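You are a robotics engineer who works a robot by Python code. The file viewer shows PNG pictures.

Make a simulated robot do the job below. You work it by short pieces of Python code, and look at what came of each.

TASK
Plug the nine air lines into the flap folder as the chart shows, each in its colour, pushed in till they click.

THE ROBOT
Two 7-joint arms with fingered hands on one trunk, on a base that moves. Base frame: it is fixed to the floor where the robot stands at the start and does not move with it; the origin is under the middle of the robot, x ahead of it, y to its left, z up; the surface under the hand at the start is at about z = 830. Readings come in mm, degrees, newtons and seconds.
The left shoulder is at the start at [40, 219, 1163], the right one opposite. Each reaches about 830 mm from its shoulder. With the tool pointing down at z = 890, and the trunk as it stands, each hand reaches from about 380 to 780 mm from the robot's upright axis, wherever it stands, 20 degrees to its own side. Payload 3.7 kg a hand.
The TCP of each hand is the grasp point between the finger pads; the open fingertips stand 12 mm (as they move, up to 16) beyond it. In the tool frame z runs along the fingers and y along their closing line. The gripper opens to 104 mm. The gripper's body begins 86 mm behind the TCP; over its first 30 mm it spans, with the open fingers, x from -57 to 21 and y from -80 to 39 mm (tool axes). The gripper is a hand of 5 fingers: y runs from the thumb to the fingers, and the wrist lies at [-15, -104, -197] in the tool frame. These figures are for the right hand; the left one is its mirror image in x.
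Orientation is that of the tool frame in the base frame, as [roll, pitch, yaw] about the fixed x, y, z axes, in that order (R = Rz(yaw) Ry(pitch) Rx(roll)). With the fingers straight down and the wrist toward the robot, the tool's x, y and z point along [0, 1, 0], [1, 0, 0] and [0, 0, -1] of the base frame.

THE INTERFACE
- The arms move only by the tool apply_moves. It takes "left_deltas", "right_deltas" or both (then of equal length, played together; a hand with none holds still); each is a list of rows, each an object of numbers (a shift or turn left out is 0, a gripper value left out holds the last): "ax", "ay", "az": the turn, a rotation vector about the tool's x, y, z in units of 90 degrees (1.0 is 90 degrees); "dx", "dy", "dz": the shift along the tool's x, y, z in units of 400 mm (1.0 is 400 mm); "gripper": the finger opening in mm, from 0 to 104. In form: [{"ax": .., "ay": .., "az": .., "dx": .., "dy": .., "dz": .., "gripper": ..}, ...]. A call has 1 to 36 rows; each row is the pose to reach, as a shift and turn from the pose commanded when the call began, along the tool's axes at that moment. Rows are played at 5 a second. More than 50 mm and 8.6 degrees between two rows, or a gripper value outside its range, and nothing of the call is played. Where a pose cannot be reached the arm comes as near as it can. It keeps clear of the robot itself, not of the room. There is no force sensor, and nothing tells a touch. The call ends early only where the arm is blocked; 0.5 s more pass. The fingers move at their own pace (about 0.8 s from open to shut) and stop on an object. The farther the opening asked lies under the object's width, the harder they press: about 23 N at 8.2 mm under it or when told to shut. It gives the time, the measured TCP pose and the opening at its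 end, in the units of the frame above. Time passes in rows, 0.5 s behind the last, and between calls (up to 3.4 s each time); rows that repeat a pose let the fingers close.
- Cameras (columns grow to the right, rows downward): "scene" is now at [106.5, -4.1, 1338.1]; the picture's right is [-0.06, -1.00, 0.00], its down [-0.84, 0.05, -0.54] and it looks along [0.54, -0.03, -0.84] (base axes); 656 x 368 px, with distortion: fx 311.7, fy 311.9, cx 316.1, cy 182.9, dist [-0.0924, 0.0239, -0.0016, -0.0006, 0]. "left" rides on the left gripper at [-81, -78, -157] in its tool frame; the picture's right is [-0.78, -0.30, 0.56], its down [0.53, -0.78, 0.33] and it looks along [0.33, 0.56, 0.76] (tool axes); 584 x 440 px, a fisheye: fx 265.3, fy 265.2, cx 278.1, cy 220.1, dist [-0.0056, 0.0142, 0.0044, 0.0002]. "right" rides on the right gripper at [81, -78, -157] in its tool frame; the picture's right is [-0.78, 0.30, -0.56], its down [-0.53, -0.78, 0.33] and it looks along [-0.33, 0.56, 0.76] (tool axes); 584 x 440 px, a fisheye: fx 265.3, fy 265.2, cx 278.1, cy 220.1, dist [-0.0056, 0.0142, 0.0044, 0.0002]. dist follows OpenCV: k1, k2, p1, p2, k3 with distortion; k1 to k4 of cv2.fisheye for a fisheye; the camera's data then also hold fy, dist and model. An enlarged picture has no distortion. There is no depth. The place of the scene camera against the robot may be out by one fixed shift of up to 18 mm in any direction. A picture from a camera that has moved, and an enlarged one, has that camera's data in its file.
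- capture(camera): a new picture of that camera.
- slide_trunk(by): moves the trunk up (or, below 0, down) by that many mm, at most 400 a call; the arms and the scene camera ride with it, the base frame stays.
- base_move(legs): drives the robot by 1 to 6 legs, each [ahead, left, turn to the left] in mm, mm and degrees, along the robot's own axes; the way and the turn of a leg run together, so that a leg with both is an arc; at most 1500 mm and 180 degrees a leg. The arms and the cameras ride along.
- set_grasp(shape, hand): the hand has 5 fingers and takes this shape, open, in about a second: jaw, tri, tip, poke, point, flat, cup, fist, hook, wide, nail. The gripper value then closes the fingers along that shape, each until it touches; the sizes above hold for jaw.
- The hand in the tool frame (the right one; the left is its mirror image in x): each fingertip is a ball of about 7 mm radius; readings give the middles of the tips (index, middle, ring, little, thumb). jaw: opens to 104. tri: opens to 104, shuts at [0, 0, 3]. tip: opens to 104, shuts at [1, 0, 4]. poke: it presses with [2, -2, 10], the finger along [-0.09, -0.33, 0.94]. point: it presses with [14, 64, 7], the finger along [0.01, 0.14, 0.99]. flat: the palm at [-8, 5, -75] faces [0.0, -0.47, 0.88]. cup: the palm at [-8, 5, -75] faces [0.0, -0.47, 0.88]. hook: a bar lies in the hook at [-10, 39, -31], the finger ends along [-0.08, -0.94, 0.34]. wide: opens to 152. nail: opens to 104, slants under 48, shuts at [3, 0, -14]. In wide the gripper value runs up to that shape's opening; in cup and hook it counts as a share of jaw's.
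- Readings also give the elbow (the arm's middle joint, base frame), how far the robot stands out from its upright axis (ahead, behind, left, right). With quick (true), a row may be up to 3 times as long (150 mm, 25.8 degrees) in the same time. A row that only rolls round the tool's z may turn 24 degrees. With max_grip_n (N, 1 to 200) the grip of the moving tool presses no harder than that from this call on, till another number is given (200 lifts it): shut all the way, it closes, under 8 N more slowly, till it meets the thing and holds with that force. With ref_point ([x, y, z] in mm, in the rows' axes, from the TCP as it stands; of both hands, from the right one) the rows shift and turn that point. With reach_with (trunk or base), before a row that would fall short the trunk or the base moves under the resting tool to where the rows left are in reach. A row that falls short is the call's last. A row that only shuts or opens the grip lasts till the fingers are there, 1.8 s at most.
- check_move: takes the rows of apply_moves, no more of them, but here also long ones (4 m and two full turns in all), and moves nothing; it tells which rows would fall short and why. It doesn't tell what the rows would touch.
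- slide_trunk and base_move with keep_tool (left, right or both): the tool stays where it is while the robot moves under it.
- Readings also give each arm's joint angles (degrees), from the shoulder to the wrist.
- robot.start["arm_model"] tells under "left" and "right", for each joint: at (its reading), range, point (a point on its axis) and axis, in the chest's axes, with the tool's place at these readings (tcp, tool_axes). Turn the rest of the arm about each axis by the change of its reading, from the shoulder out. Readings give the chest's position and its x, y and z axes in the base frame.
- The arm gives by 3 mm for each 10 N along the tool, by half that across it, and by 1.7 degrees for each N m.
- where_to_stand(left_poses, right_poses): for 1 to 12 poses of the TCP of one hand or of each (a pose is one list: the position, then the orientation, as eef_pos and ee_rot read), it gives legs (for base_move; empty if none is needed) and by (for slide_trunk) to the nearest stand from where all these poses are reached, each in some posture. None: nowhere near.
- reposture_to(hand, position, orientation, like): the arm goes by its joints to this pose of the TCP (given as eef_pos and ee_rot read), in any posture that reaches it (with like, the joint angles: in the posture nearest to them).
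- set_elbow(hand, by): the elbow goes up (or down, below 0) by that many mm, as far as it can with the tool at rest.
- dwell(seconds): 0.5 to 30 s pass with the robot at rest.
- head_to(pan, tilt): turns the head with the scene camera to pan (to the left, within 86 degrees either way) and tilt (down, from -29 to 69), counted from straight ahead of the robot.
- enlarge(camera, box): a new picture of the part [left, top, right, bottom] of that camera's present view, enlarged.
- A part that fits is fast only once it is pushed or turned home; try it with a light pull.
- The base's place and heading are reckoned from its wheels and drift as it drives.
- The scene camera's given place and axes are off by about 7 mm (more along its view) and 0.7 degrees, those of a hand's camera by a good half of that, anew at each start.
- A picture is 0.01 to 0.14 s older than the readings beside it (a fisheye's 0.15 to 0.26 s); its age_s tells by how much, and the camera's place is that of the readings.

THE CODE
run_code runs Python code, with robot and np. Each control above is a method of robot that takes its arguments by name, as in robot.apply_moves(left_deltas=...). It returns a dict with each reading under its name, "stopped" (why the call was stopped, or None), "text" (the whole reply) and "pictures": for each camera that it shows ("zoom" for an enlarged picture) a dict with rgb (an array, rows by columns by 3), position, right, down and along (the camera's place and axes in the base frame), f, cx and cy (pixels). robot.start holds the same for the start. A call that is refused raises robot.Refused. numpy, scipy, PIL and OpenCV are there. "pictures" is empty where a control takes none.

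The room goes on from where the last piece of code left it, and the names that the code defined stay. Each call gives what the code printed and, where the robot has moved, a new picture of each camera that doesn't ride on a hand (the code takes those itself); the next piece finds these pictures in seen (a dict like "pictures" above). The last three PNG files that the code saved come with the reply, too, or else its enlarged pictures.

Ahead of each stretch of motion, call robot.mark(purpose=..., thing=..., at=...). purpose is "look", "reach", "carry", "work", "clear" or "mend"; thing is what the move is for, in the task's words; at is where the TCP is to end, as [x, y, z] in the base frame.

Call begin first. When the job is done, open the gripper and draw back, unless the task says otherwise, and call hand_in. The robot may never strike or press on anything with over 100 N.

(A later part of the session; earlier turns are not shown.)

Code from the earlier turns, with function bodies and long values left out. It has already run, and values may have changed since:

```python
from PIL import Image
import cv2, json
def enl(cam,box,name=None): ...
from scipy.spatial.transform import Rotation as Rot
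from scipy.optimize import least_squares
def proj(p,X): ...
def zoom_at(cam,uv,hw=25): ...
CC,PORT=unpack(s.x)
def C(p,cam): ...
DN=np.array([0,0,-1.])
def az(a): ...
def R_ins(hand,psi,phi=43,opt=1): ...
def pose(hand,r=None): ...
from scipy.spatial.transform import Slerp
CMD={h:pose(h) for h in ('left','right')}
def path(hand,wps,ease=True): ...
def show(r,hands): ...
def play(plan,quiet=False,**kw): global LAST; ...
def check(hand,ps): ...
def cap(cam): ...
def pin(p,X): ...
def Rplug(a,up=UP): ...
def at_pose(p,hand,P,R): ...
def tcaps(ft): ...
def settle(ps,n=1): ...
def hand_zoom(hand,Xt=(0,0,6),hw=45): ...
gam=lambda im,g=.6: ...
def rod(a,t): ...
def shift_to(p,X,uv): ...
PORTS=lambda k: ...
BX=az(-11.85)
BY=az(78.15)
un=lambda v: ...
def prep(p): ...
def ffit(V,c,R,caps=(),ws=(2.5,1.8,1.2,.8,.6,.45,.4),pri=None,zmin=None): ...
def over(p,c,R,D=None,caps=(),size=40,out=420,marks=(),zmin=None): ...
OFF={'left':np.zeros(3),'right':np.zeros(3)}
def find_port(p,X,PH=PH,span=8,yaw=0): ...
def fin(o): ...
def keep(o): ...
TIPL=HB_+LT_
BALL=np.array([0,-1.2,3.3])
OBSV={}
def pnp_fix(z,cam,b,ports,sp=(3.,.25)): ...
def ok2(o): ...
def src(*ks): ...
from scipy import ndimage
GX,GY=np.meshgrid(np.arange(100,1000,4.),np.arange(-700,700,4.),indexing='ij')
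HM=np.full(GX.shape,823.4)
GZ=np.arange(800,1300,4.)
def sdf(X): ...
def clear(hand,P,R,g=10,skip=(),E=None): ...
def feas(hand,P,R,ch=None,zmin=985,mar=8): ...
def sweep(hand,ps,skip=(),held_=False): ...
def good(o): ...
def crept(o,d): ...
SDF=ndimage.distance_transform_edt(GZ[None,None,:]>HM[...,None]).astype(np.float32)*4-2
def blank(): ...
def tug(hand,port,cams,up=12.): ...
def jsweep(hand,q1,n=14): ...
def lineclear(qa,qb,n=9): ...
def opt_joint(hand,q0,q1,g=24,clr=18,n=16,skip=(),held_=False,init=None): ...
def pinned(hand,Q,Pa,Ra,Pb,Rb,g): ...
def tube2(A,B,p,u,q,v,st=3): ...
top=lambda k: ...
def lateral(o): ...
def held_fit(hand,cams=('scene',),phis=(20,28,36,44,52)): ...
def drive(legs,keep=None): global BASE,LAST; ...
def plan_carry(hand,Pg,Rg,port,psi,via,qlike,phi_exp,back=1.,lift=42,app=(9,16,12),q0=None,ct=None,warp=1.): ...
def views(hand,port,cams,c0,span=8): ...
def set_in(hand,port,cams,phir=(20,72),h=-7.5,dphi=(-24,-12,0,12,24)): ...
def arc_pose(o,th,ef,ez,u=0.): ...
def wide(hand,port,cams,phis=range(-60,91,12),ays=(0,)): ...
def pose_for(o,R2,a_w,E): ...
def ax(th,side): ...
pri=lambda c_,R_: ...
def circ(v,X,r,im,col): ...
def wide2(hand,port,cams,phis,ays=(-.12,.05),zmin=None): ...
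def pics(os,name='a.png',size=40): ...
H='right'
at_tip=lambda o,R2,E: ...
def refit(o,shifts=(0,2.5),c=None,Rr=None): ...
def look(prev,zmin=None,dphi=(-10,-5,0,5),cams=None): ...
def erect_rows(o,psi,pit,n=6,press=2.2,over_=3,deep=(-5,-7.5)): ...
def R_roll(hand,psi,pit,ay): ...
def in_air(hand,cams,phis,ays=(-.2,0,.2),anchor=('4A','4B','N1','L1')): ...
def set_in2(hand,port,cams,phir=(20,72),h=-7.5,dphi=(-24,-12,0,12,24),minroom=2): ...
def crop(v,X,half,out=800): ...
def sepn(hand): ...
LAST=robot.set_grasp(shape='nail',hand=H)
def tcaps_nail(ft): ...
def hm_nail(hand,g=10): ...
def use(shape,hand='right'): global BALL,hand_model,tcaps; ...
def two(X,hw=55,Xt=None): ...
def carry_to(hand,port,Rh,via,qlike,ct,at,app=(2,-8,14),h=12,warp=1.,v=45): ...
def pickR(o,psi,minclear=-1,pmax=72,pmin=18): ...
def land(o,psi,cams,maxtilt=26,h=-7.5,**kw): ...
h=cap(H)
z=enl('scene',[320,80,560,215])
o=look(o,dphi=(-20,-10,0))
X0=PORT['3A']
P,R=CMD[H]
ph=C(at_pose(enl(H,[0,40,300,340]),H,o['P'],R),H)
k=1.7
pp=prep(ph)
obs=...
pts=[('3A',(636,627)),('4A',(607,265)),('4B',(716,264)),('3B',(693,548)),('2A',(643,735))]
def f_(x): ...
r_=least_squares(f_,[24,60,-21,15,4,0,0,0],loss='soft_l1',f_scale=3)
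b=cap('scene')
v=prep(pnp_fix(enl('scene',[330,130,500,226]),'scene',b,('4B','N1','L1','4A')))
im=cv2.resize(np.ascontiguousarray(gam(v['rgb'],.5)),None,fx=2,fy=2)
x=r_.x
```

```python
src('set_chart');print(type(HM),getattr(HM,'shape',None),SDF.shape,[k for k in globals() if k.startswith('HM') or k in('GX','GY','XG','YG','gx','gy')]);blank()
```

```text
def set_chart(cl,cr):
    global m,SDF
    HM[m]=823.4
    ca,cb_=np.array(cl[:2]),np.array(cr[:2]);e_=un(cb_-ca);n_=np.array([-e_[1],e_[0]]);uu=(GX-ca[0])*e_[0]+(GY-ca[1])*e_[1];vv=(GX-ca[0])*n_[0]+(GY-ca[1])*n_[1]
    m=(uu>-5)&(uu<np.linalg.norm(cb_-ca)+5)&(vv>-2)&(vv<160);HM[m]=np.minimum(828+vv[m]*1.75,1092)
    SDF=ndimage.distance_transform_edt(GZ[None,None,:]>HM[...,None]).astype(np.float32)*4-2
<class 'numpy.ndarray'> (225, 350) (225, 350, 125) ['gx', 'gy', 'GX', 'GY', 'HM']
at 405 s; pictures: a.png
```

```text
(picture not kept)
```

```python
for port in('1A','2A','3A','4A'):
    U=(GX-PORT[port][0])*BX[0]+(GY-PORT[port][1])*BX[1];V_=(GX-PORT[port][0])*BY[0]+(GY-PORT[port][1])*BY[1]
    HM[(U>22)&(U<66)&(V_>-42)&(V_<26)&(HM>880)]=830.
for port in('1A','2A','3A','4A'):
    U=(GX-PORT[port][0])*BX[0]+(GY-PORT[port][1])*BX[1];V_=(GX-PORT[port][0])*BY[0]+(GY-PORT[port][1])*BY[1]
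    HM[(U>24)&(U<60)&(V_>-36.5)&(V_<3)]=885.5
SDF=ndimage.distance_transform_edt(GZ[None,None,:]>HM[...,None]).astype(np.float32)*4-2
o=look(o,dphi=(-8,-4,0,4))
for psi in(78,82,86):
  print(psi,[(pit,round(clear(H,PORT['2A']+[0,0,TIPL-7.5+3]-R_ins(H,psi,pit)@BALL,R_ins(H,psi,pit))[0],1),len([s_ for s_ in feas(H,PORT['2A']+[0,0,TIPL-4]-R_ins(H,psi,pit)@BALL,R_ins(H,psi,pit),zmin=940,mar=2) if s_[0][5]<0 and s_[0][6]<0 and s_[0][4]>0])) for pit in(12,16,20,24,28)])
Rw=R_ins(H,80,26);a0=o['Rr'][:,0];f=az(80)
def axt(th): th=np.radians(th);return DN*np.cos(th)-f*np.sin(th)
th0=np.degrees(np.arccos(-a0[2]))-1;W=lambda v_,z_:BX*39+BY*v_+[0,0,z_]
ps=[pose_for(o,Rw,axt(th0),BX*20+BY*-1+[0,0,15]),pose_for(o,Rw,axt(th0),W(11,8)),pose_for(o,Rw,axt(th0),W(10,0)),pose_for(o,Rw,axt(th0),W(8,-7))]
ps+=[pose_for(o,Rw,axt(t_),W(2.1+3.5*np.cos(np.radians(t_))-1.,-7)) for t_ in np.linspace(th0-4,-3,7)]
print(check(H,ps));sweep(H,ps);print(np.array([p[0] for p in ps]).round(1),CMD[H][0].round(1));blank()
```

```text
t 390.0 tip [ -8.2 -18.1  20.7] tilt 50.4 phi -23.1 axis [-0.25 -0.73 -0.64] ct [  7.6  -2.7 -18.5] [(183, 219), (24, 34)] [0.56 0.3 ] [-1.5 -0.3  0.3] [  4.    9.9 -14.2   2.6 -12.3 -14.6]
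78 [(12, np.float64(-3.6), 0), (16, np.float64(-4.0), 1), (20, np.float64(-4.1), 2), (24, np.float64(-1.4), 3), (28, np.float64(6.0), 4)]
82 [(12, np.float64(5.0), 0), (16, np.float64(8.4), 1), (20, np.float64(8.3), 2), (24, np.float64(9.9), 3), (28, np.float64(14.0), 4)]
86 [(12, np.float64(5.0), 0), (16, np.float64(13.3), 0), (20, np.float64(13.5), 1), (24, np.float64(13.8), 1), (28, np.float64(14.0), 2)]
every row is in reach
right 
hard  27 19 11 4 7 11 15 15 16 16 16
plugs 21 22 23 24 30 33 37 40 41 42 43
arch  18 24 28 31 37 36 36 37 38 40 42
tips  23 25 30 35 38 38 39 41 44 47 51
[[576.9 -26.2 913.8]
 [598.  -18.4 906.8]
 [597.8 -19.3 898.8]
 [597.4 -21.3 891.8]
 [596.2 -27.1 893.5]
 [595.7 -30.2 896.5]
 [595.1 -33.7 899. ]
 [594.4 -37.5 900.9]
 [593.7 -41.6 902.3]
 [592.9 -46.  903. ]
 [592.1 -50.4 903.1]] [553.5 -39.9 918.8]
at 408 s; pictures: scene, a.png
```

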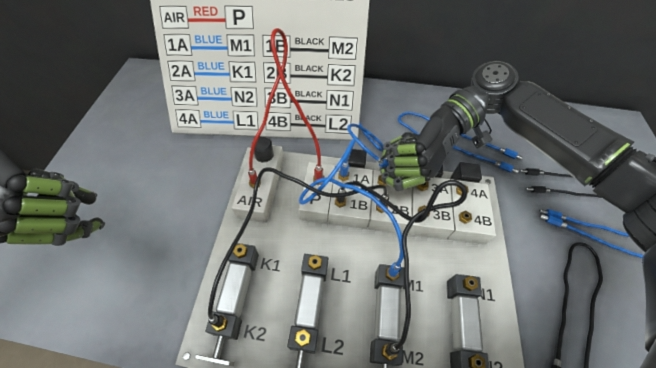

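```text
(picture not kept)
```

```python
def land2(o,psi,cams,pre=None,rate=0.,lead=.9,maxtilt=26,h=-7.5,**kw):
    hand,port=o['hand'],o['port'];out=[o]
    for k in range(3):
        oc=crept(o,rate*lead);oc['phi']=o['phi']+rate*lead;R2,pit=pickR(oc,psi,**kw)
        if R2 is None or pit-oc['phi']>maxtilt: print('NOT LANDED, tilt',pit);return out
        p=at_tip(oc,R2,np.array([0,0,4.]));ps=settle(path(hand,[p+(10,)])) if k or pre is None else pre(oc,R2)+[p]
        r=play({hand:ps},quiet=True)
        if r['stopped'] or np.linalg.norm(pose(hand)[0]-p[0])>7: print('NOT LANDED, short');show(r,[hand]);return out
        o2=look(o,dphi=np.array([-14,-7,0,7,14])+rate*1.3,cams=cams);out.append(o2)
        if not good(o2): print('NOT LANDED');return out
        rate=np.clip((o2['phi']-o['phi'])/(o2['t']-o['t']),-8,8);o=o2;lead=.9
        if np.linalg.norm(o2['tip'][:2])<8 and -o2['Rr'][2,0]>np.cos(np.radians(maxtilt)): break
    else: print('NOT LANDED, restless');return out
    keep(o);oc=crept(o,rate*.7 if abs(rate)>1 else 0);R=CMD[hand][1];a=R@oc['at'];tl=np.linalg.norm(a[:2]);print('rate %.1f'%rate);e=np.linalg.norm(o['tip'][:2])
    ps=[at_tip(oc,R,np.array([0,0,1.8+3*tl])-np.r_[a[:2],0]*1.5)]*(2 if e>2.5 else 1)
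    if tl<.12: ps+=[at_tip(oc,R,np.array([0,0,z_])) for z_ in(-.5,-4,h)]
    else: ps+=[at_tip(oc,R,E) for E in(np.array([0,0,-.5]),np.array([0,0,-2.5])+a*1,np.array([0,0,-3])+a*2.5)]
    play({hand:ps});out.append(look(o,zmin=PORTS(port)[2],dphi=(-6,0,6),cams=cams));return out
o=look(o,dphi=(-15,-10,-5,0));out=[o]
th0=np.degrees(np.arccos(-o['Rr'][2,0]))+1
if th0<66 and good(dict(o,tip=np.zeros(3))):
    ps=[pose_for(o,Rw,axt(th0),BX*20+BY*-1+[0,0,15]),pose_for(o,Rw,axt(th0),W(13,8)),pose_for(o,Rw,axt(th0),W(13,0)),pose_for(o,Rw,axt(th0),W(9,-6))]
    ps+=[pose_for(o,Rw,axt(t_),W(2.1+3.5*np.cos(np.radians(t_))-1.,-7.5)) for t_ in np.linspace(th0-4,-3,8)]
    cl=min(clear(H,p[0]+OFF[H],p[1])[0] for p in ps);print(cl)
    if cl>-1 and 'every row' in check(H,ps):
        robot.mark(purpose='mend',thing='blue air line plug, stood upright against the solenoid',at=list(ps[-1][0]))
        play({H:ps});ow=look(o,dphi=np.array([-20,-10,0,8])+29-o['phi']);out.append(ow)
        if ow['phi']>12 and sepn(H)>17:
            robot.mark(purpose='carry',thing='blue air line plug into port 2A',at=list(PORT['2A']+[0,0,15]))
            pre=lambda oc,R2:[(CMD[H][0]+BY*2+[0,0,13],CMD[H][1],0),at_tip(oc,R2,BX*16+BY*3+[0,0,7])]
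            out+=land2(ow,82,[H,'scene'],pre=pre,rate=-5.,lead=1.1)[1:]
pics(out[-4:],size=32)
```

```text
t 390.0 tip [ -8.3 -18.   20.7] tilt 50.3 phi -23.0 axis [-0.25 -0.73 -0.64] ct [  7.6  -2.7 -18.4] [(183, 219), (24, 34)] [0.56 0.3 ] [-1.5 -0.3  0.3] [  4.    9.9 -14.2   2.6 -12.3 -14.6]
4.495449066162109
right t 410.7 pos [594.2 -46.4 905.7] err [2.04 4.05 3.17] rot err 0.32 gap 6.2 q [  54.   40.  -58.   66.  132.  -98. -172.] elbow [386.0, -312.7, 1035.6] chest z 1174.7
t 410.7 tip [39.8 -6.  -3.8] tilt 3.7 phi 22.3 axis [-0.01 -0.06 -1.  ] ct [  6.2  -2.1 -15.2] [(169, 244), (7, 25)] [0.29 0.83] [1.  0.8 2.4] [  4.1  10.4 -12.4   1.3 -11.5 -16.4]
t 411.8 tip [-4.2 -4.3  1.5] tilt 10.9 phi 10.0 axis [-0.15 -0.12 -0.98] ct [  7.   -2.9 -16. ] [(194, 244), (34, 49)] [0.16 0.3 ] [0. 0. 0.] [  3.5  10.  -13.3   3.6 -14.2 -15.4]
NOT LANDED
at 412 s; pictures: scene, a.png
```

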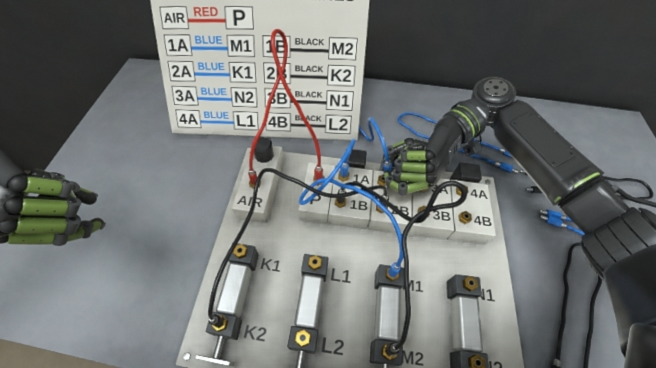

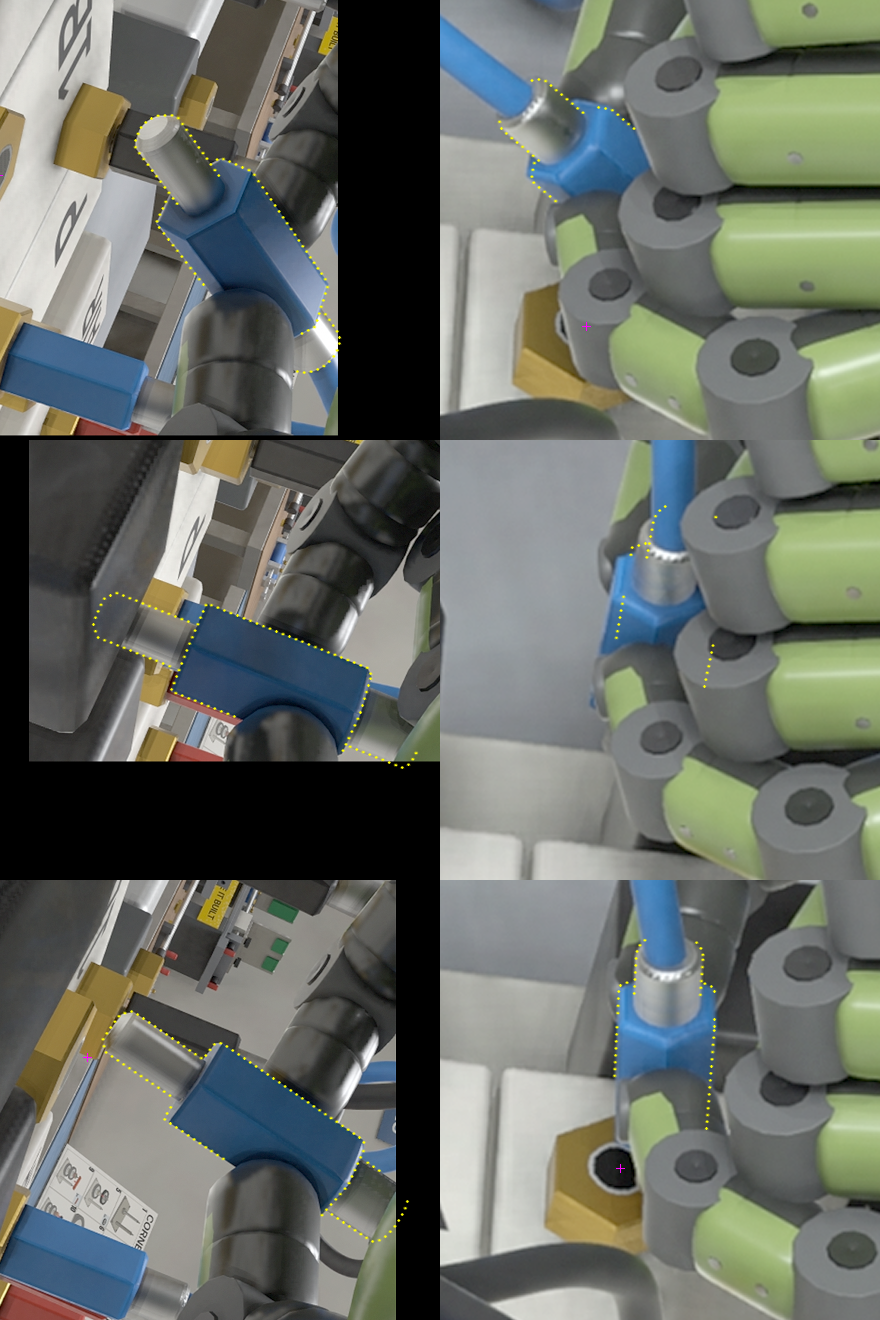

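```python
DEFSH={'right':None,'left':None,'scene':None}
def views(hand,port,cams,c0,span=8):
    P,R=CMD[hand];P=P+OFF[hand];ft=np.array(LAST[hand+'_fingertips']);X=PORTS(port);raw=[];V=[];qs=[];sh=np.zeros(3)
    for cam in cams:
        raw.append(hand_zoom(hand,R.T@(X*.5+c0*.5-P),48) if cam==hand else zoom_at(cam,proj(C(OBSV[cam],cam),X*.4+c0*.6),50 if cam=='scene' else 36))
    for cam,z in zip(cams,raw):
        p=prep(C(at_pose(z,hand,P,R) if cam==hand else z,cam));uv,q=find_port(p,X,span=3 if cam=='scene' else span)
        if q>(.45 if cam=='scene' else .33 if DEFSH[cam] is not None else .25):
            p2=shift_to(p,X,uv)
            if cam==hand: sh=p2['position']-p['position']
            p=p2
        elif DEFSH[cam] is not None:
            p=dict(p);p['position']=p['position']+DEFSH[cam];q=.3
            if cam==hand: sh=DEFSH[cam].copy()
        elif cam=='scene': q=.3
        qs.append(q);V.append(p)
    P=P+sh;return dict(V=V,P=P,R=R,X=X,caps=[(P+R@a,P+R@b,r_) for a,b,r_ in tcaps(ft)],sh=sh,ft=ft,t=LAST['time'],hand=hand,port=port,q=qs,k=0,s2=0,zmin=None)
DEFSH['right']=np.array([-1.4,-.3,1.6]);DEFSH['scene']=-BY*.8
o=look(out[-1],dphi=(-24,-16,-8,0));out=[o];R=CMD[H][1];a=o['Rr'][:,0];tl=np.linalg.norm(a[:2])
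if good(o) and tl<.56:
    oc=crept(o,-2.);a=R@oc['at'];e=np.linalg.norm(o['tip'][:2])
    ps=[at_tip(oc,R,np.array([0,0,2.2+3*tl])-np.r_[a[:2],0]*1.5)]*2+[at_tip(oc,R,E) for E in(np.array([0,0,-.3]),np.array([0,0,-2.3])+a*1,np.array([0,0,-3])+a*2.5)]
    print([round(clear(H,p[0]+OFF[H],p[1])[0],1) for p in ps])
    play({H:ps});out.append(look(o,zmin=PORT['2A'][2],dphi=(-6,0,6)))
pics(out,size=30)
```

```text
t 411.8 tip [ -6.2 -11.7   4.8] tilt 23.8 phi -5.1 axis [-0.16 -0.37 -0.91] ct [  7.1  -2.6 -16.4] [(214, 250), (35, 57)] [0.3 0.3] [-1.4 -0.3  1.6] [  3.5  10.  -13.3   3.6 -14.2 -15.4]
[np.float64(11.7), np.float64(11.7), np.float64(11.5), np.float64(11.4), np.float64(11.3)]
right t 418.9 pos [559.4 -31.8 904. ] err [1.87 1.85 2.11] rot err 0.51 gap 7.4 q [  42.   40.  -44.   74.  129. -100. -173.] elbow [355.4, -313.9, 996.4] chest z 1174.8
t 418.9 tip [-1.1 -4.6 -2.2] tilt 34.8 phi -16.4 axis [-0.18 -0.54 -0.82] ct [  6.2  -2.3 -16.7] [(155, 202), (24, 44)] [0.3 0.3] [-1.4 -0.3  1.6] [  3.6  10.  -13.1   2.6 -12.9 -14.9]
at 419 s; pictures: scene, a.png
```

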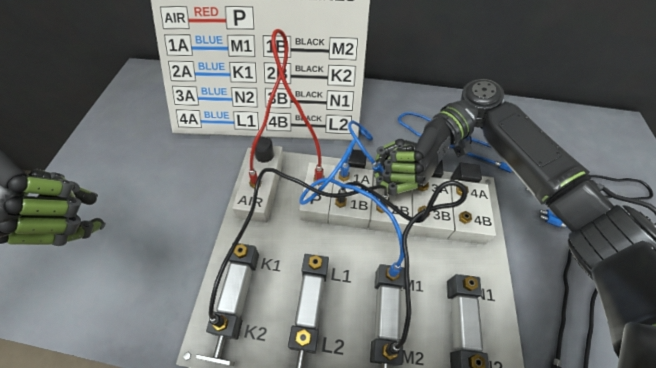

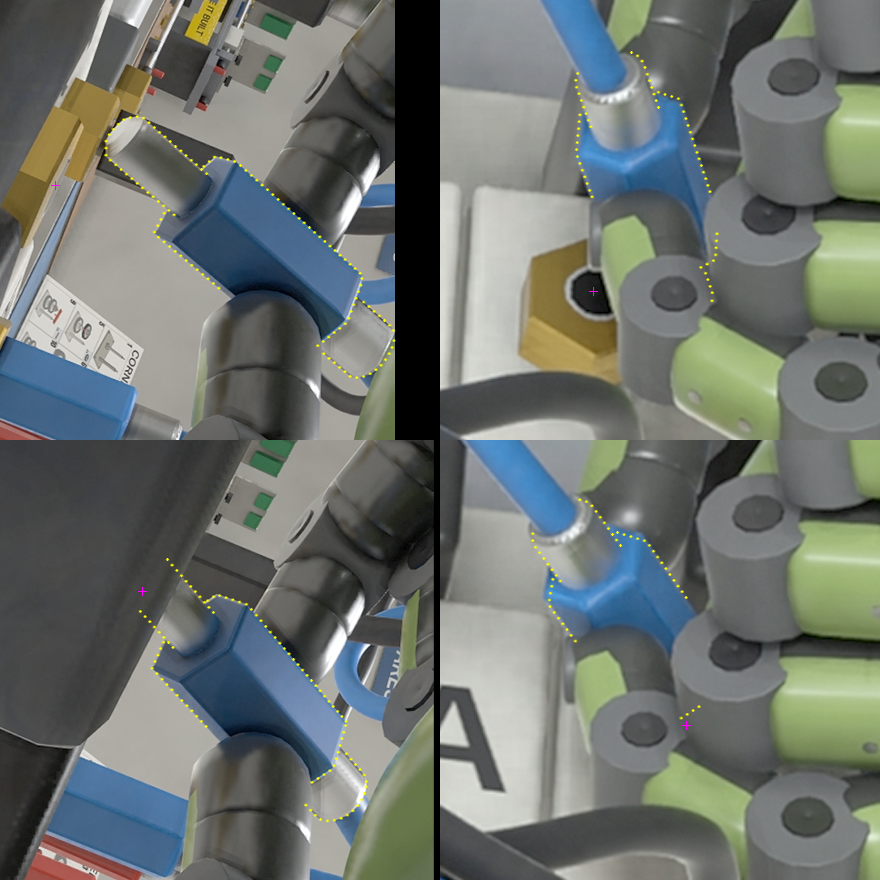

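```python
o=look(out[-1],zmin=PORT['2A'][2],dphi=(-8,-4,0,4));out=[o]
a0=o['Rr'][:,0];R0_=CMD[H][1];Rf=R_roll(H,81,26,o['at'][1]*.7);sl=Slerp([0,1],Rot.from_matrix([R0_,Rf]));w=np.cross(a0,DN);th=np.arcsin(np.linalg.norm(w));w=un(w);ps=[];n=9
for i in range(1,n+1):
    t=i/n;a=rod(w,(th+np.radians(4))*t)@a0;ps.append(pose_for(o,sl(t**1.5).as_matrix(),a,np.array([0,0,-.8-1.2*t])+a*4.6))
ps+=[pose_for(o,Rf,a,np.array([0,0,-9.]))]
print(np.array([p[0] for p in ps]).round(1),CMD[H][0].round(1));t=check(H,ps);print(t,[round(clear(H,p[0]+OFF[H],p[1])[0],1) for p in ps])
if 'every row' in t and np.linalg.norm(o['tip'][:2])<7.5:
    robot.mark(purpose='work',thing='blue air line plug into port 2A',at=list(ps[-1][0]))
    play({H:ps});out.append(look(o,zmin=PORT['2A'][2],dphi=(0,10,20,30,42)))
pics(out,size=30)
```

```text
t 418.9 tip [-1.1 -4.6 -2.2] tilt 34.8 phi -16.4 axis [-0.18 -0.54 -0.82] ct [  6.2  -2.3 -16.7] [(155, 203), (24, 44)] [0.3 0.3] [-1.4 -0.3  1.6] [  3.6  10.  -13.1   2.6 -12.9 -14.9]
[[557.3 -33.1 900.4]
 [556.8 -34.7 901. ]
 [556.3 -36.5 901.4]
 [555.8 -38.3 901.7]
 [555.3 -40.1 901.8]
 [554.7 -42.  901.8]
 [554.2 -43.9 901.5]
 [553.7 -45.8 901.1]
 [553.1 -47.8 900.6]
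 [553.  -48.1 898.1]] [557.5 -33.6 901.9]
every row is in reach
right  [np.float64(10.9), np.float64(10.5), np.float64(10.3), np.float64(10.2), np.float64(10.5), np.float64(11.0), np.float64(11.3), np.float64(12.2), np.float64(13.6), np.float64(11.3)]
right t 421.2 pos [555.1 -43.5 906.8] err [2.05 4.59 8.65] rot err 0.64 gap 6.1 q [  43.   44.  -44.   81.  124.  -97. -168.] elbow [345.6, -328.9, 1007.0] chest z 1174.6
t 421.2 tip [ 0.2 -8.6 -6.1] tilt 14.2 phi 12.7 axis [ 0.05 -0.24 -0.97] ct [  4.1  -2.1 -15.3] [(135, 169), (11, 37)] [0.3 0.3] [-1.4 -0.3  1.6] [  3.3   9.7 -13.3   0.8 -11.6 -16.6]
at 421 s; pictures: scene, a.png
```

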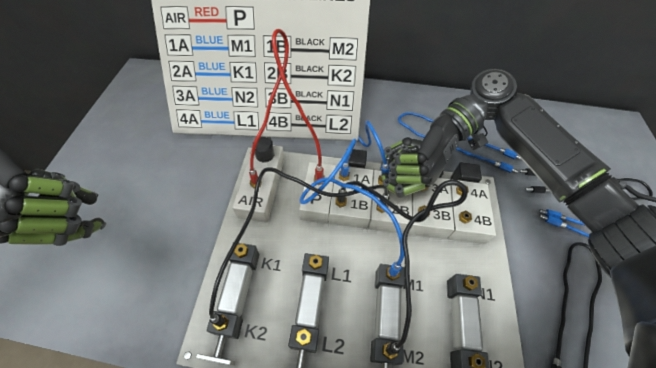

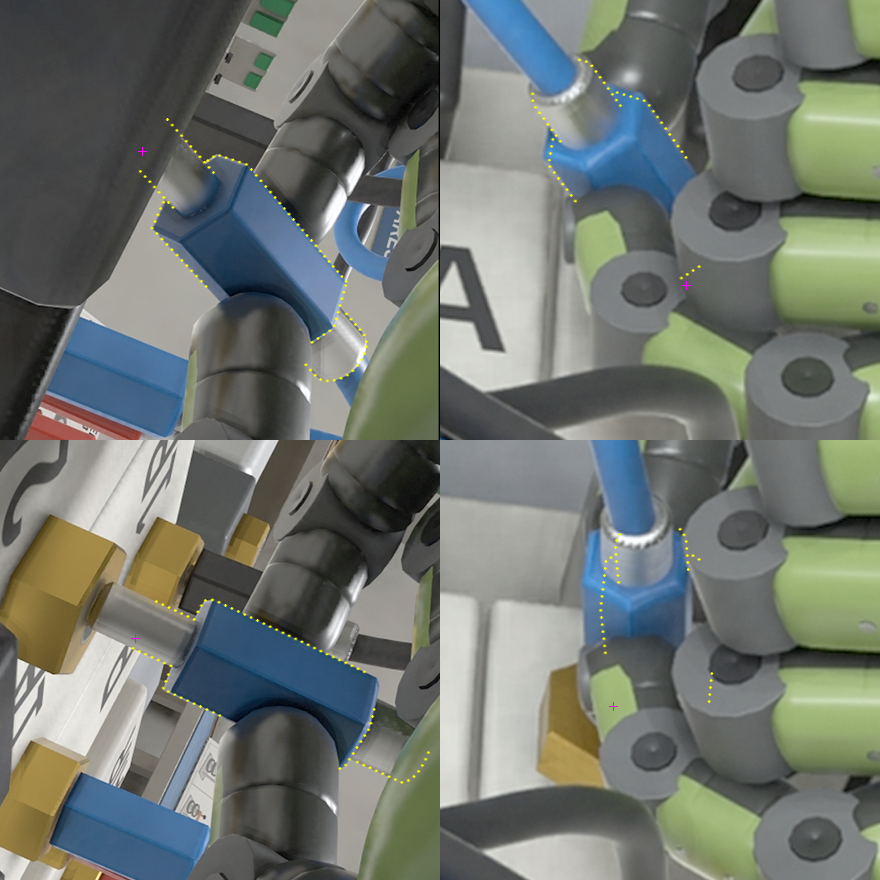

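```python
def look2(prev,extra,zmin=None,dphi=(-6,0,6),cams=None):
    """as look, with the hand known to be pushed off its command by extra"""
    hand=prev['hand'];c0=CMD[hand];CMD[hand]=(c0[0]+extra,c0[1])
    try: o=look(prev,zmin=zmin,dphi=dphi,cams=cams)
    finally: CMD[hand]=c0
    o['extra']=np.array(extra,float);return o
DEFSH['right']=np.array([-1.4,-.3,.3])
o=look2(out[-1],np.array([0,4.3,7.6]),dphi=(-6,0,6,12));refit(o,(-1,0,1))
ims=[over(v,o['c'],o['Rr'],caps=o['caps'],marks=[o['X']],out=800,size=30) for v in o['V']];Image.fromarray(np.hstack(ims)).save('a.png')
```

```text
t 421.2 tip [-0.6 -2.6 -1. ] tilt 10.2 phi 16.4 axis [ 0.03 -0.17 -0.98] ct [  4.3  -2.  -15. ] [(158, 214), (27, 38)] [0.38 0.3 ] [-1.6 -0.5 -0.3] [  3.3   9.7 -13.3   0.8 -11.6 -16.6]
tip [-0.6 -2.6 -1. ] uv -0.1 -2.6 axis [ 0.03 -0.17 -0.98] phi 16.4 [  4.2  -2.  -15. ] [(159, 214), (26, 38)] 185.7
tip [ 0.  -4.4 -0.4] uv 0.9 -4.3 axis [ 0.05 -0.22 -0.97] phi 13.8 [  4.2  -2.3 -15.6] [(160, 211), (26, 36)] 185.7
tip [-0.1 -4.  -0.4] uv 0.7 -3.9 axis [ 0.04 -0.21 -0.98] phi 14.4 [  4.1  -2.2 -15.5] [(157, 212), (29, 38)] 185.8
tip [ 0.  -4.4 -0.4] uv 0.9 -4.3 axis [ 0.05 -0.22 -0.97] phi 13.8 [  4.2  -2.3 -15.6] [(163, 212), (26, 35)] 188.8
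at 421 s; pictures: a.png
```

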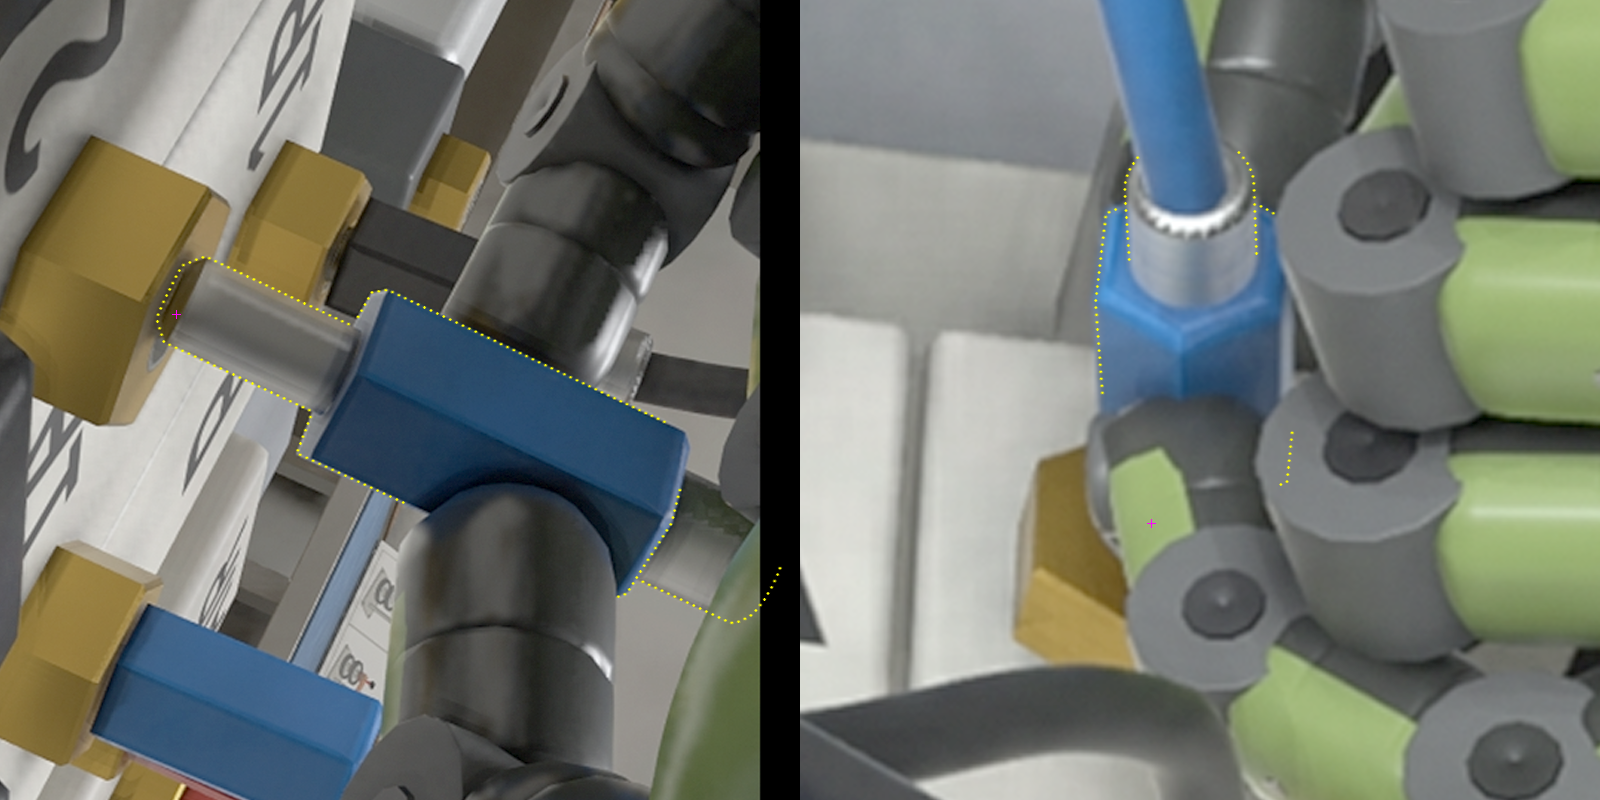

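```python
P,R=CMD[H];robot.mark(purpose='work',thing='blue air line plug into port 2A',at=list(P+[0,5,0]))
play({H:[(P+[0,1.5,4],R,0),(P+[0,2.6,7.5],R,0)]})
o1=look2(o,np.array([0,1,1.]),dphi=(-6,0,6));out=[o1];e=pose(H)[0]-CMD[H][0];print('err',e.round(1))
pics(out,size=30)
```

```text
right t 422.0 pos [554.5 -46.  907. ] err [ 1.45 -0.51  1.35] rot err 0.36 gap 6.3 q [  43.   44.  -44.   82.  124.  -97. -167.] elbow [347.0, -329.7, 1008.5] chest z 1174.7
t 422.0 tip [ -1.1 -11.5   0.7] tilt 23.2 phi 2.9 axis [-0.03 -0.39 -0.92] ct [  6.3  -2.8 -16.7] [(181, 230), (20, 34)] [0.45 0.3 ] [-1.  -0.3 -0.3] [  5.3   9.8 -12.6   3.4 -11.6 -15.6]
err [ 1.5 -0.5  1.4]
at 422 s; pictures: scene, a.png
```

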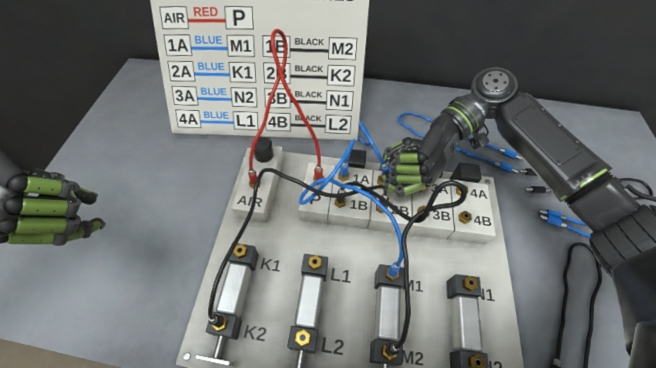

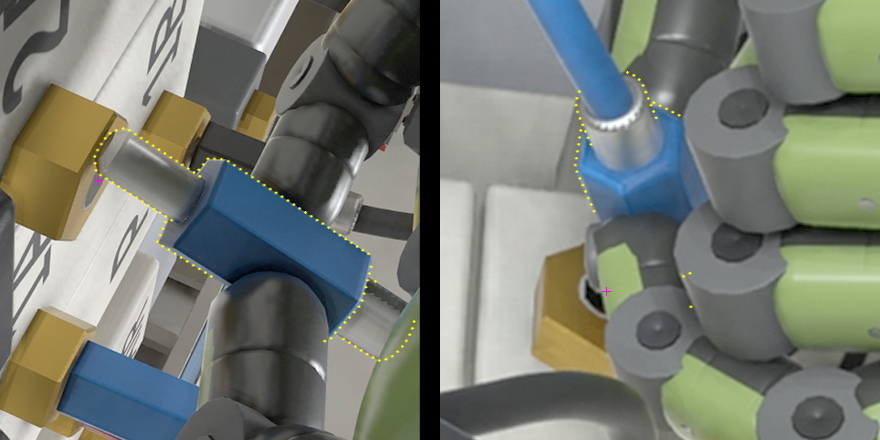

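```python
o=look(o1,dphi=(-20,-14,-8,0));out=[o];R=CMD[H][1];f=az(81)
tilt=lambda o:np.degrees(np.arccos(-o['Rr'][2,0]))
if tilt(o)<38:
    oc=crept(o,-2);z0=o['tip'][2]
    ps=[at_tip(o,R,np.r_[o['tip'][:2],max(z0,4.5)]),at_tip(oc,R,np.r_[o['tip'][:2]*.5,4.5]),at_tip(oc,R,f*3+[0,0,4])]
    play({H:settle(ps)});o2=look(o,dphi=(-12,-8,-4,0));out.append(o2)
    if tilt(o2)<38 and np.linalg.norm(o2['tip'][:2]-f[:2]*2)<6 and good(o2):
        ps=[at_tip(o2,R,f*2.6+[0,0,z_]) for z_ in(2.8,.5,-2,-3.5)]
        play({H:ps});e=pose(H)[0]-CMD[H][0]-[1.6,-.3,1.2];print('give',e.round(1));out.append(look2(o2,e*.8,zmin=PORT['2A'][2],dphi=(-10,-5,0,4)))
pics(out,size=30)
```

```text
t 422.0 tip [ -0.9 -12.1   0.9] tilt 23.8 phi 2.3 axis [-0.03 -0.4  -0.92] ct [  6.1  -2.6 -16.3] [(183, 231), (23, 36)] [0.42 0.3 ] [-0.7 -0.1  0.9] [  5.3   9.8 -12.6   3.4 -11.6 -15.6]
right t 423.1 pos [558.2 -31.  910.4] err [ 3.64 -1.4   2.13] rot err 0.36 gap 6.7 q [  43.   42.  -44.   82.  124.  -96. -165.] elbow [349.9, -320.9, 1007.7] chest z 1174.7
t 423.1 tip [-3.3  4.1  2.7] tilt 24.4 phi 2.2 axis [-0.17 -0.38 -0.91] ct [  6.9  -3.3 -16. ] [(185, 254), (25, 37)] [0.51 0.3 ] [-1.4 -0.3  0.7] [  4.4  10.4 -12.4   4.  -13.2 -14.6]
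right t 424.4 pos [561.3 -31.  906.4] err [3.07 0.09 4.31] rot err 0.31 gap 7.2 q [  43.   42.  -44.   81.  123.  -96. -166.] elbow [353.5, -323.7, 1006.9] chest z 1174.8
give [1.5 0.4 3.1]
t 424.4 tip [1.4 1.3 0.6] tilt 29.5 phi -3.2 axis [-0.17 -0.46 -0.87] ct [  5.8  -3.1 -15.9] [(187, 236), (22, 34)] [0.3 0.3] [-1.4 -0.3  0.3] [  3.3   9.  -14.    3.2 -14.  -15. ]
at 424 s; pictures: scene, a.png
```

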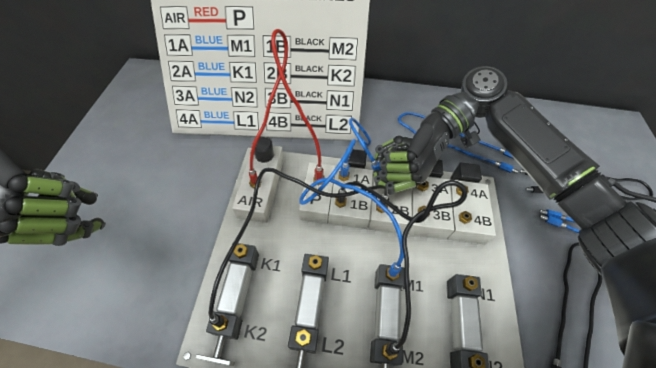

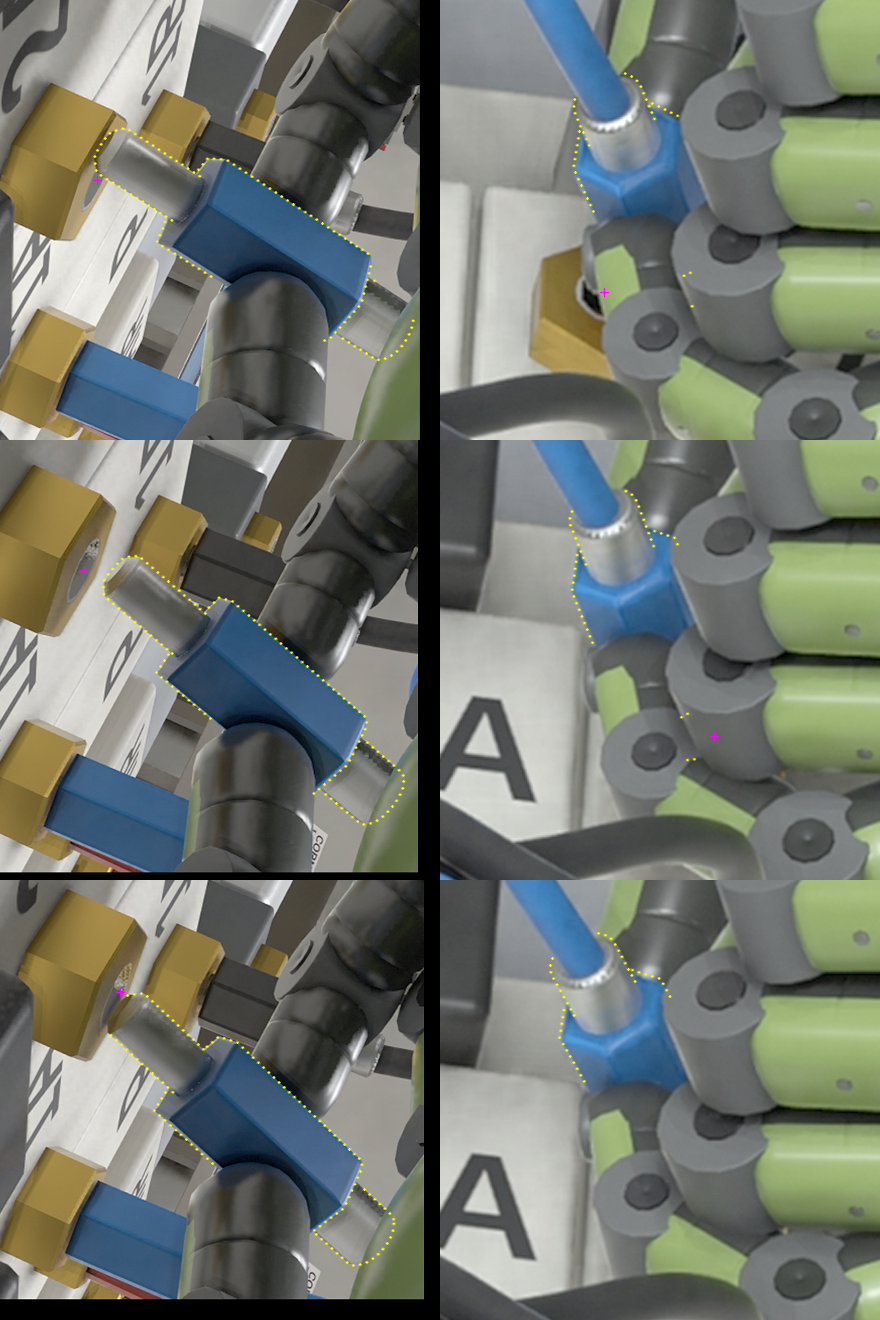

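```python
o=out[-1];P,R=CMD[H];Pn=P+o['extra']+OFF[H]
zz=prep(C(at_pose(hand_zoom(H,R.T@(PORT['2A']+[0,0,8]-Pn),28),H,Pn,R),H));print(find_port(zz,PORT['2A'],span=8))
im,M_=crop(zz,PORT['2A']+[0,0,4],17,900);Image.fromarray(im).save('a.png')
b=cap('scene');v=prep(pnp_fix(zoom_at('scene',proj(C(b,'scene'),PORT['2A']+[0,0,20]),50),'scene',b,('4B','N1','L1','4A','3A','3B')));print(v['position']-C(b,'scene')['position'],pin(v,PORT['2A'][None])-pin(o['V'][1],PORT['2A'][None]))
```

```text
(array([177.44, 267.64]), 0.2780302166938782)
scene tied to ['4B', 'N1', 'L1', '3A'] [-0.33  0.08 -0.18 -0.   -0.04 -0.02]
[-0.33  0.08 -0.18] [[-37.07   7.16]]
at 424 s; pictures: a.png
```

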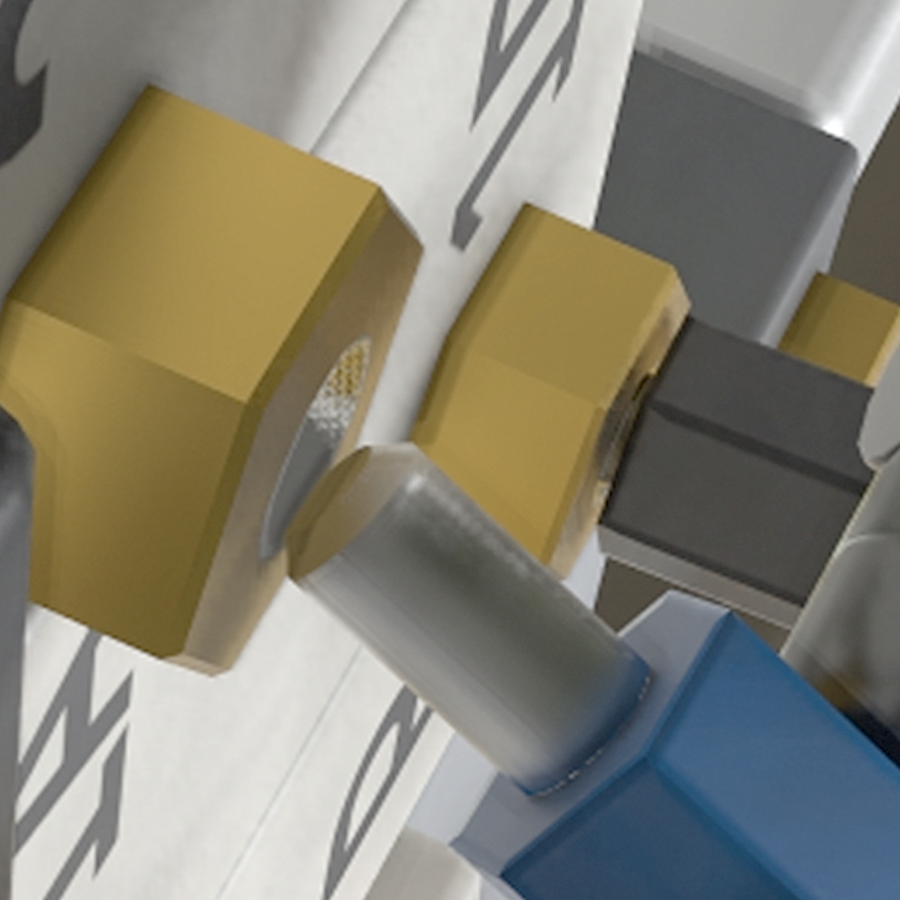

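```python
a0=o['Rr'][:,0];R0_=CMD[H][1];Rf=R_roll(H,80,27,o['at'][1]*.6);sl=Slerp([0,1],Rot.from_matrix([R0_,Rf]));w=np.cross(a0,DN);th=np.arcsin(np.linalg.norm(w));w=un(w);ps=[];n=9
for i in range(1,n+1):
    t=i/n;a=rod(w,(th+np.radians(3))*t)@a0;ps.append(pose_for(o,sl(t).as_matrix(),a,np.array([0,0,-1.-1.*t])+a*3.-BX*.8+BY*1.2*(1-t)**2))
print(np.array([p[0] for p in ps]).round(1),CMD[H][0].round(1));t=check(H,ps);print(t)
if 'every row' in t:
    robot.mark(purpose='work',thing='blue air line plug into port 2A',at=list(ps[-1][0]))
    play({H:ps});e=pose(H)[0]-CMD[H][0]-[1.8,-.3,1.2];print('give',e.round(1));o2=look2(o,e*.8,zmin=PORT['2A'][2],dphi=(0,10,20,30))
    ims=[over(v,o2['c'],o2['Rr'],caps=o2['caps'],marks=[o2['X']],out=800,size=30,zmin=o2['zmin']) for v in o2['V']];Image.fromarray(np.hstack(ims)).save('a.png')
```

```text
[[556.4 -33.7 901. ]
 [555.9 -35.4 901.6]
 [555.3 -37.  902. ]
 [554.8 -38.7 902.3]
 [554.2 -40.3 902.5]
 [553.7 -42.  902.7]
 [553.1 -43.6 902.7]
 [552.6 -45.2 902.6]
 [552.  -46.8 902.4]] [558.2 -31.1 902.1]
every row is in reach
right 
right t 426.5 pos [554.2 -43.9 906.4] err [2.16 2.88 3.97] rot err 0.43 gap 6.0 q [  42.   44.  -43.   84.  123.  -96. -166.] elbow [345.6, -332.4, 1008.4] chest z 1174.7
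give [0.4 3.2 2.8]
t 426.5 tip [ 0.1 -3.5 -0.6] tilt 15.2 phi 13.0 axis [ 0.06 -0.26 -0.97] ct [  3.3  -2.2 -13.8] [(154, 200), (18, 49)] [0.42 0.3 ] [-1.  -0.3  0.1] [  3.   10.  -13.2   1.6 -13.1 -15.2]
at 426 s; pictures: scene, a.png
```

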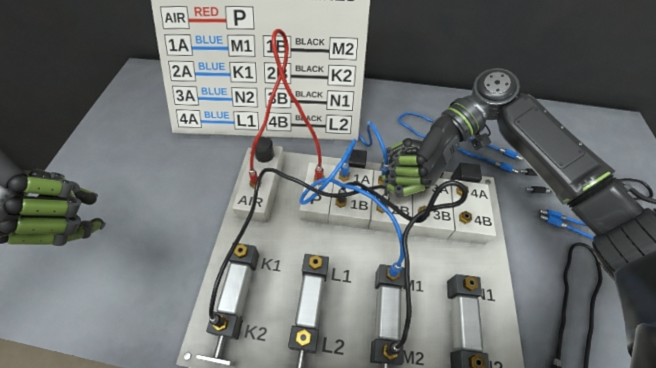

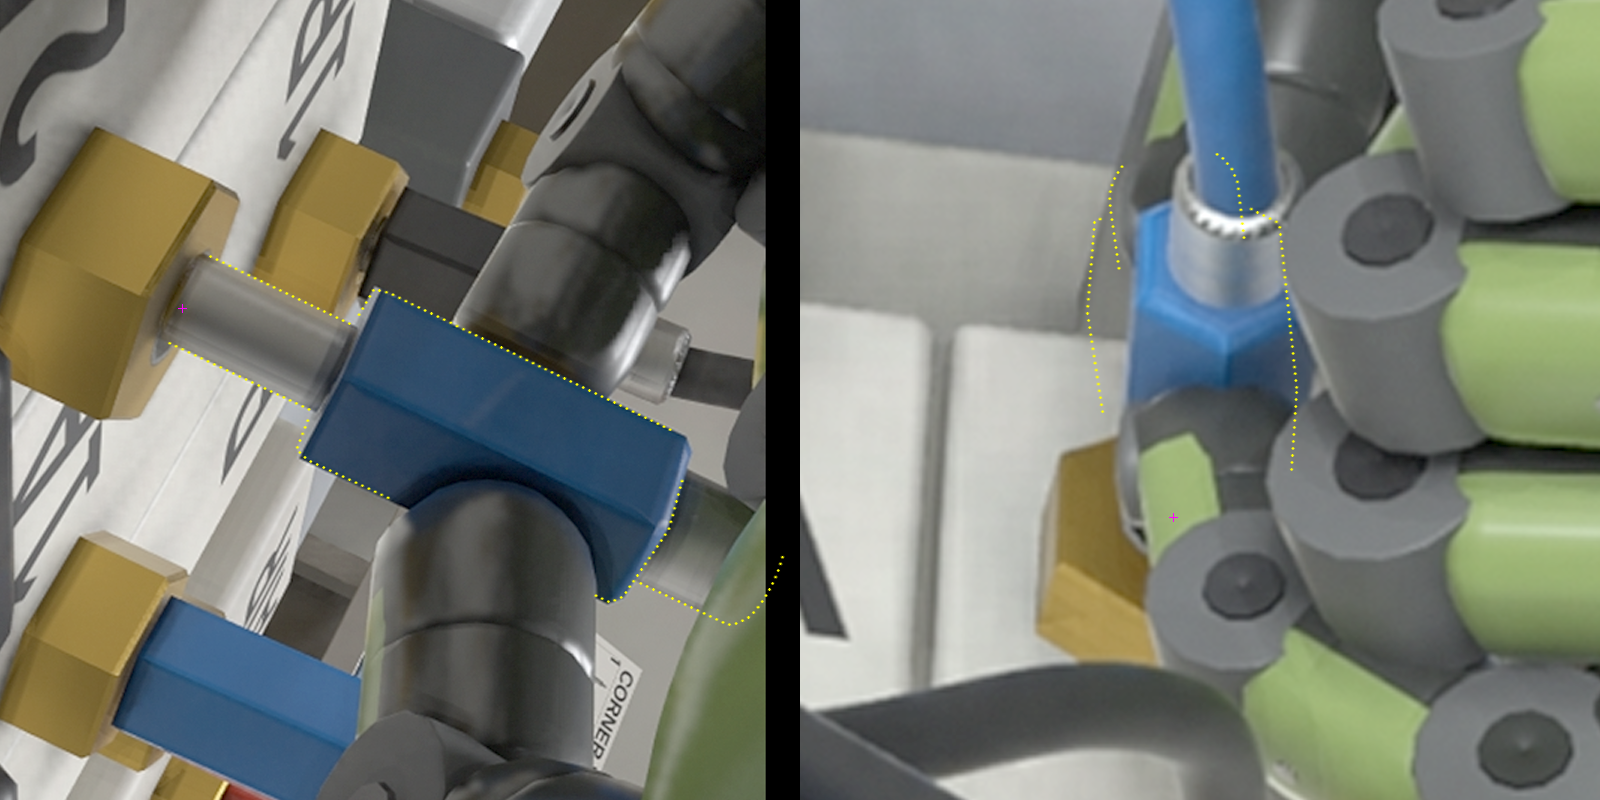

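```python
o=o2;res=[]
for tv in(0,5,10):
  for dv in(-3,-1,1):
    a=un(DN-BY*np.tan(np.radians(tv)));Rr=Rplug(a,o['R'][:,1])
    for ro in(0,20,40): res.append(ffit(o['V'],o['X']+BY*dv+[0,0,-1]-a*TIPL,Rr@rod(np.array([1.,0,0]),np.radians(ro)),o['caps'],ws=(2,1.3,.8,.5,.4),zmin=o['zmin']))
res.sort(key=lambda x:-x[2])
for c_,Rr,s_,cost in res[:5][::-1]:
    o.update(c=c_,Rr=Rr,cost=cost);fin(o);print(o['tip'].round(1),Rr[:,0].round(2),'phi %.1f'%o['phi'],o['ct'].round(1),cost)
P,R=CMD[H];Pn=P+o['extra']+OFF[H]
zz=prep(C(at_pose(hand_zoom(H,R.T@(PORT['2A']+[0,0,8]-Pn),28),H,Pn,R),H))
im,M_=crop(zz,PORT['2A']+[0,0,4],17,800);Image.fromarray(np.hstack([im,over(o['V'][1],o['c'],o['Rr'],caps=o['caps'],marks=[o['X']],out=800,size=30,zmin=o['zmin'])])).save('a.png')
```

```text
[-0.3 -2.  -1.1] [ 0.02 -0.13 -0.99] phi 20.0 [  4.   -3.1 -15.6] [(139, 220), (17, 36)]
[-0.2 -2.2 -1.1] [ 0.02 -0.13 -0.99] phi 20.0 [  4.1  -3.2 -15.7] [(152, 201), (15, 28)]
[-0.2 -2.1 -1.1] [ 0.02 -0.13 -0.99] phi 20.1 [  4.1  -3.2 -15.7] [(153, 201), (15, 30)]
[-0.2 -2.1 -1.1] [ 0.02 -0.12 -0.99] phi 20.3 [  4.1  -3.2 -15.7] [(155, 202), (13, 29)]
[-0.2 -2.1 -1.1] [ 0.02 -0.13 -0.99] phi 20.1 [  4.1  -3.2 -15.7] [(155, 200), (15, 29)]
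at 426 s; pictures: a.png
```

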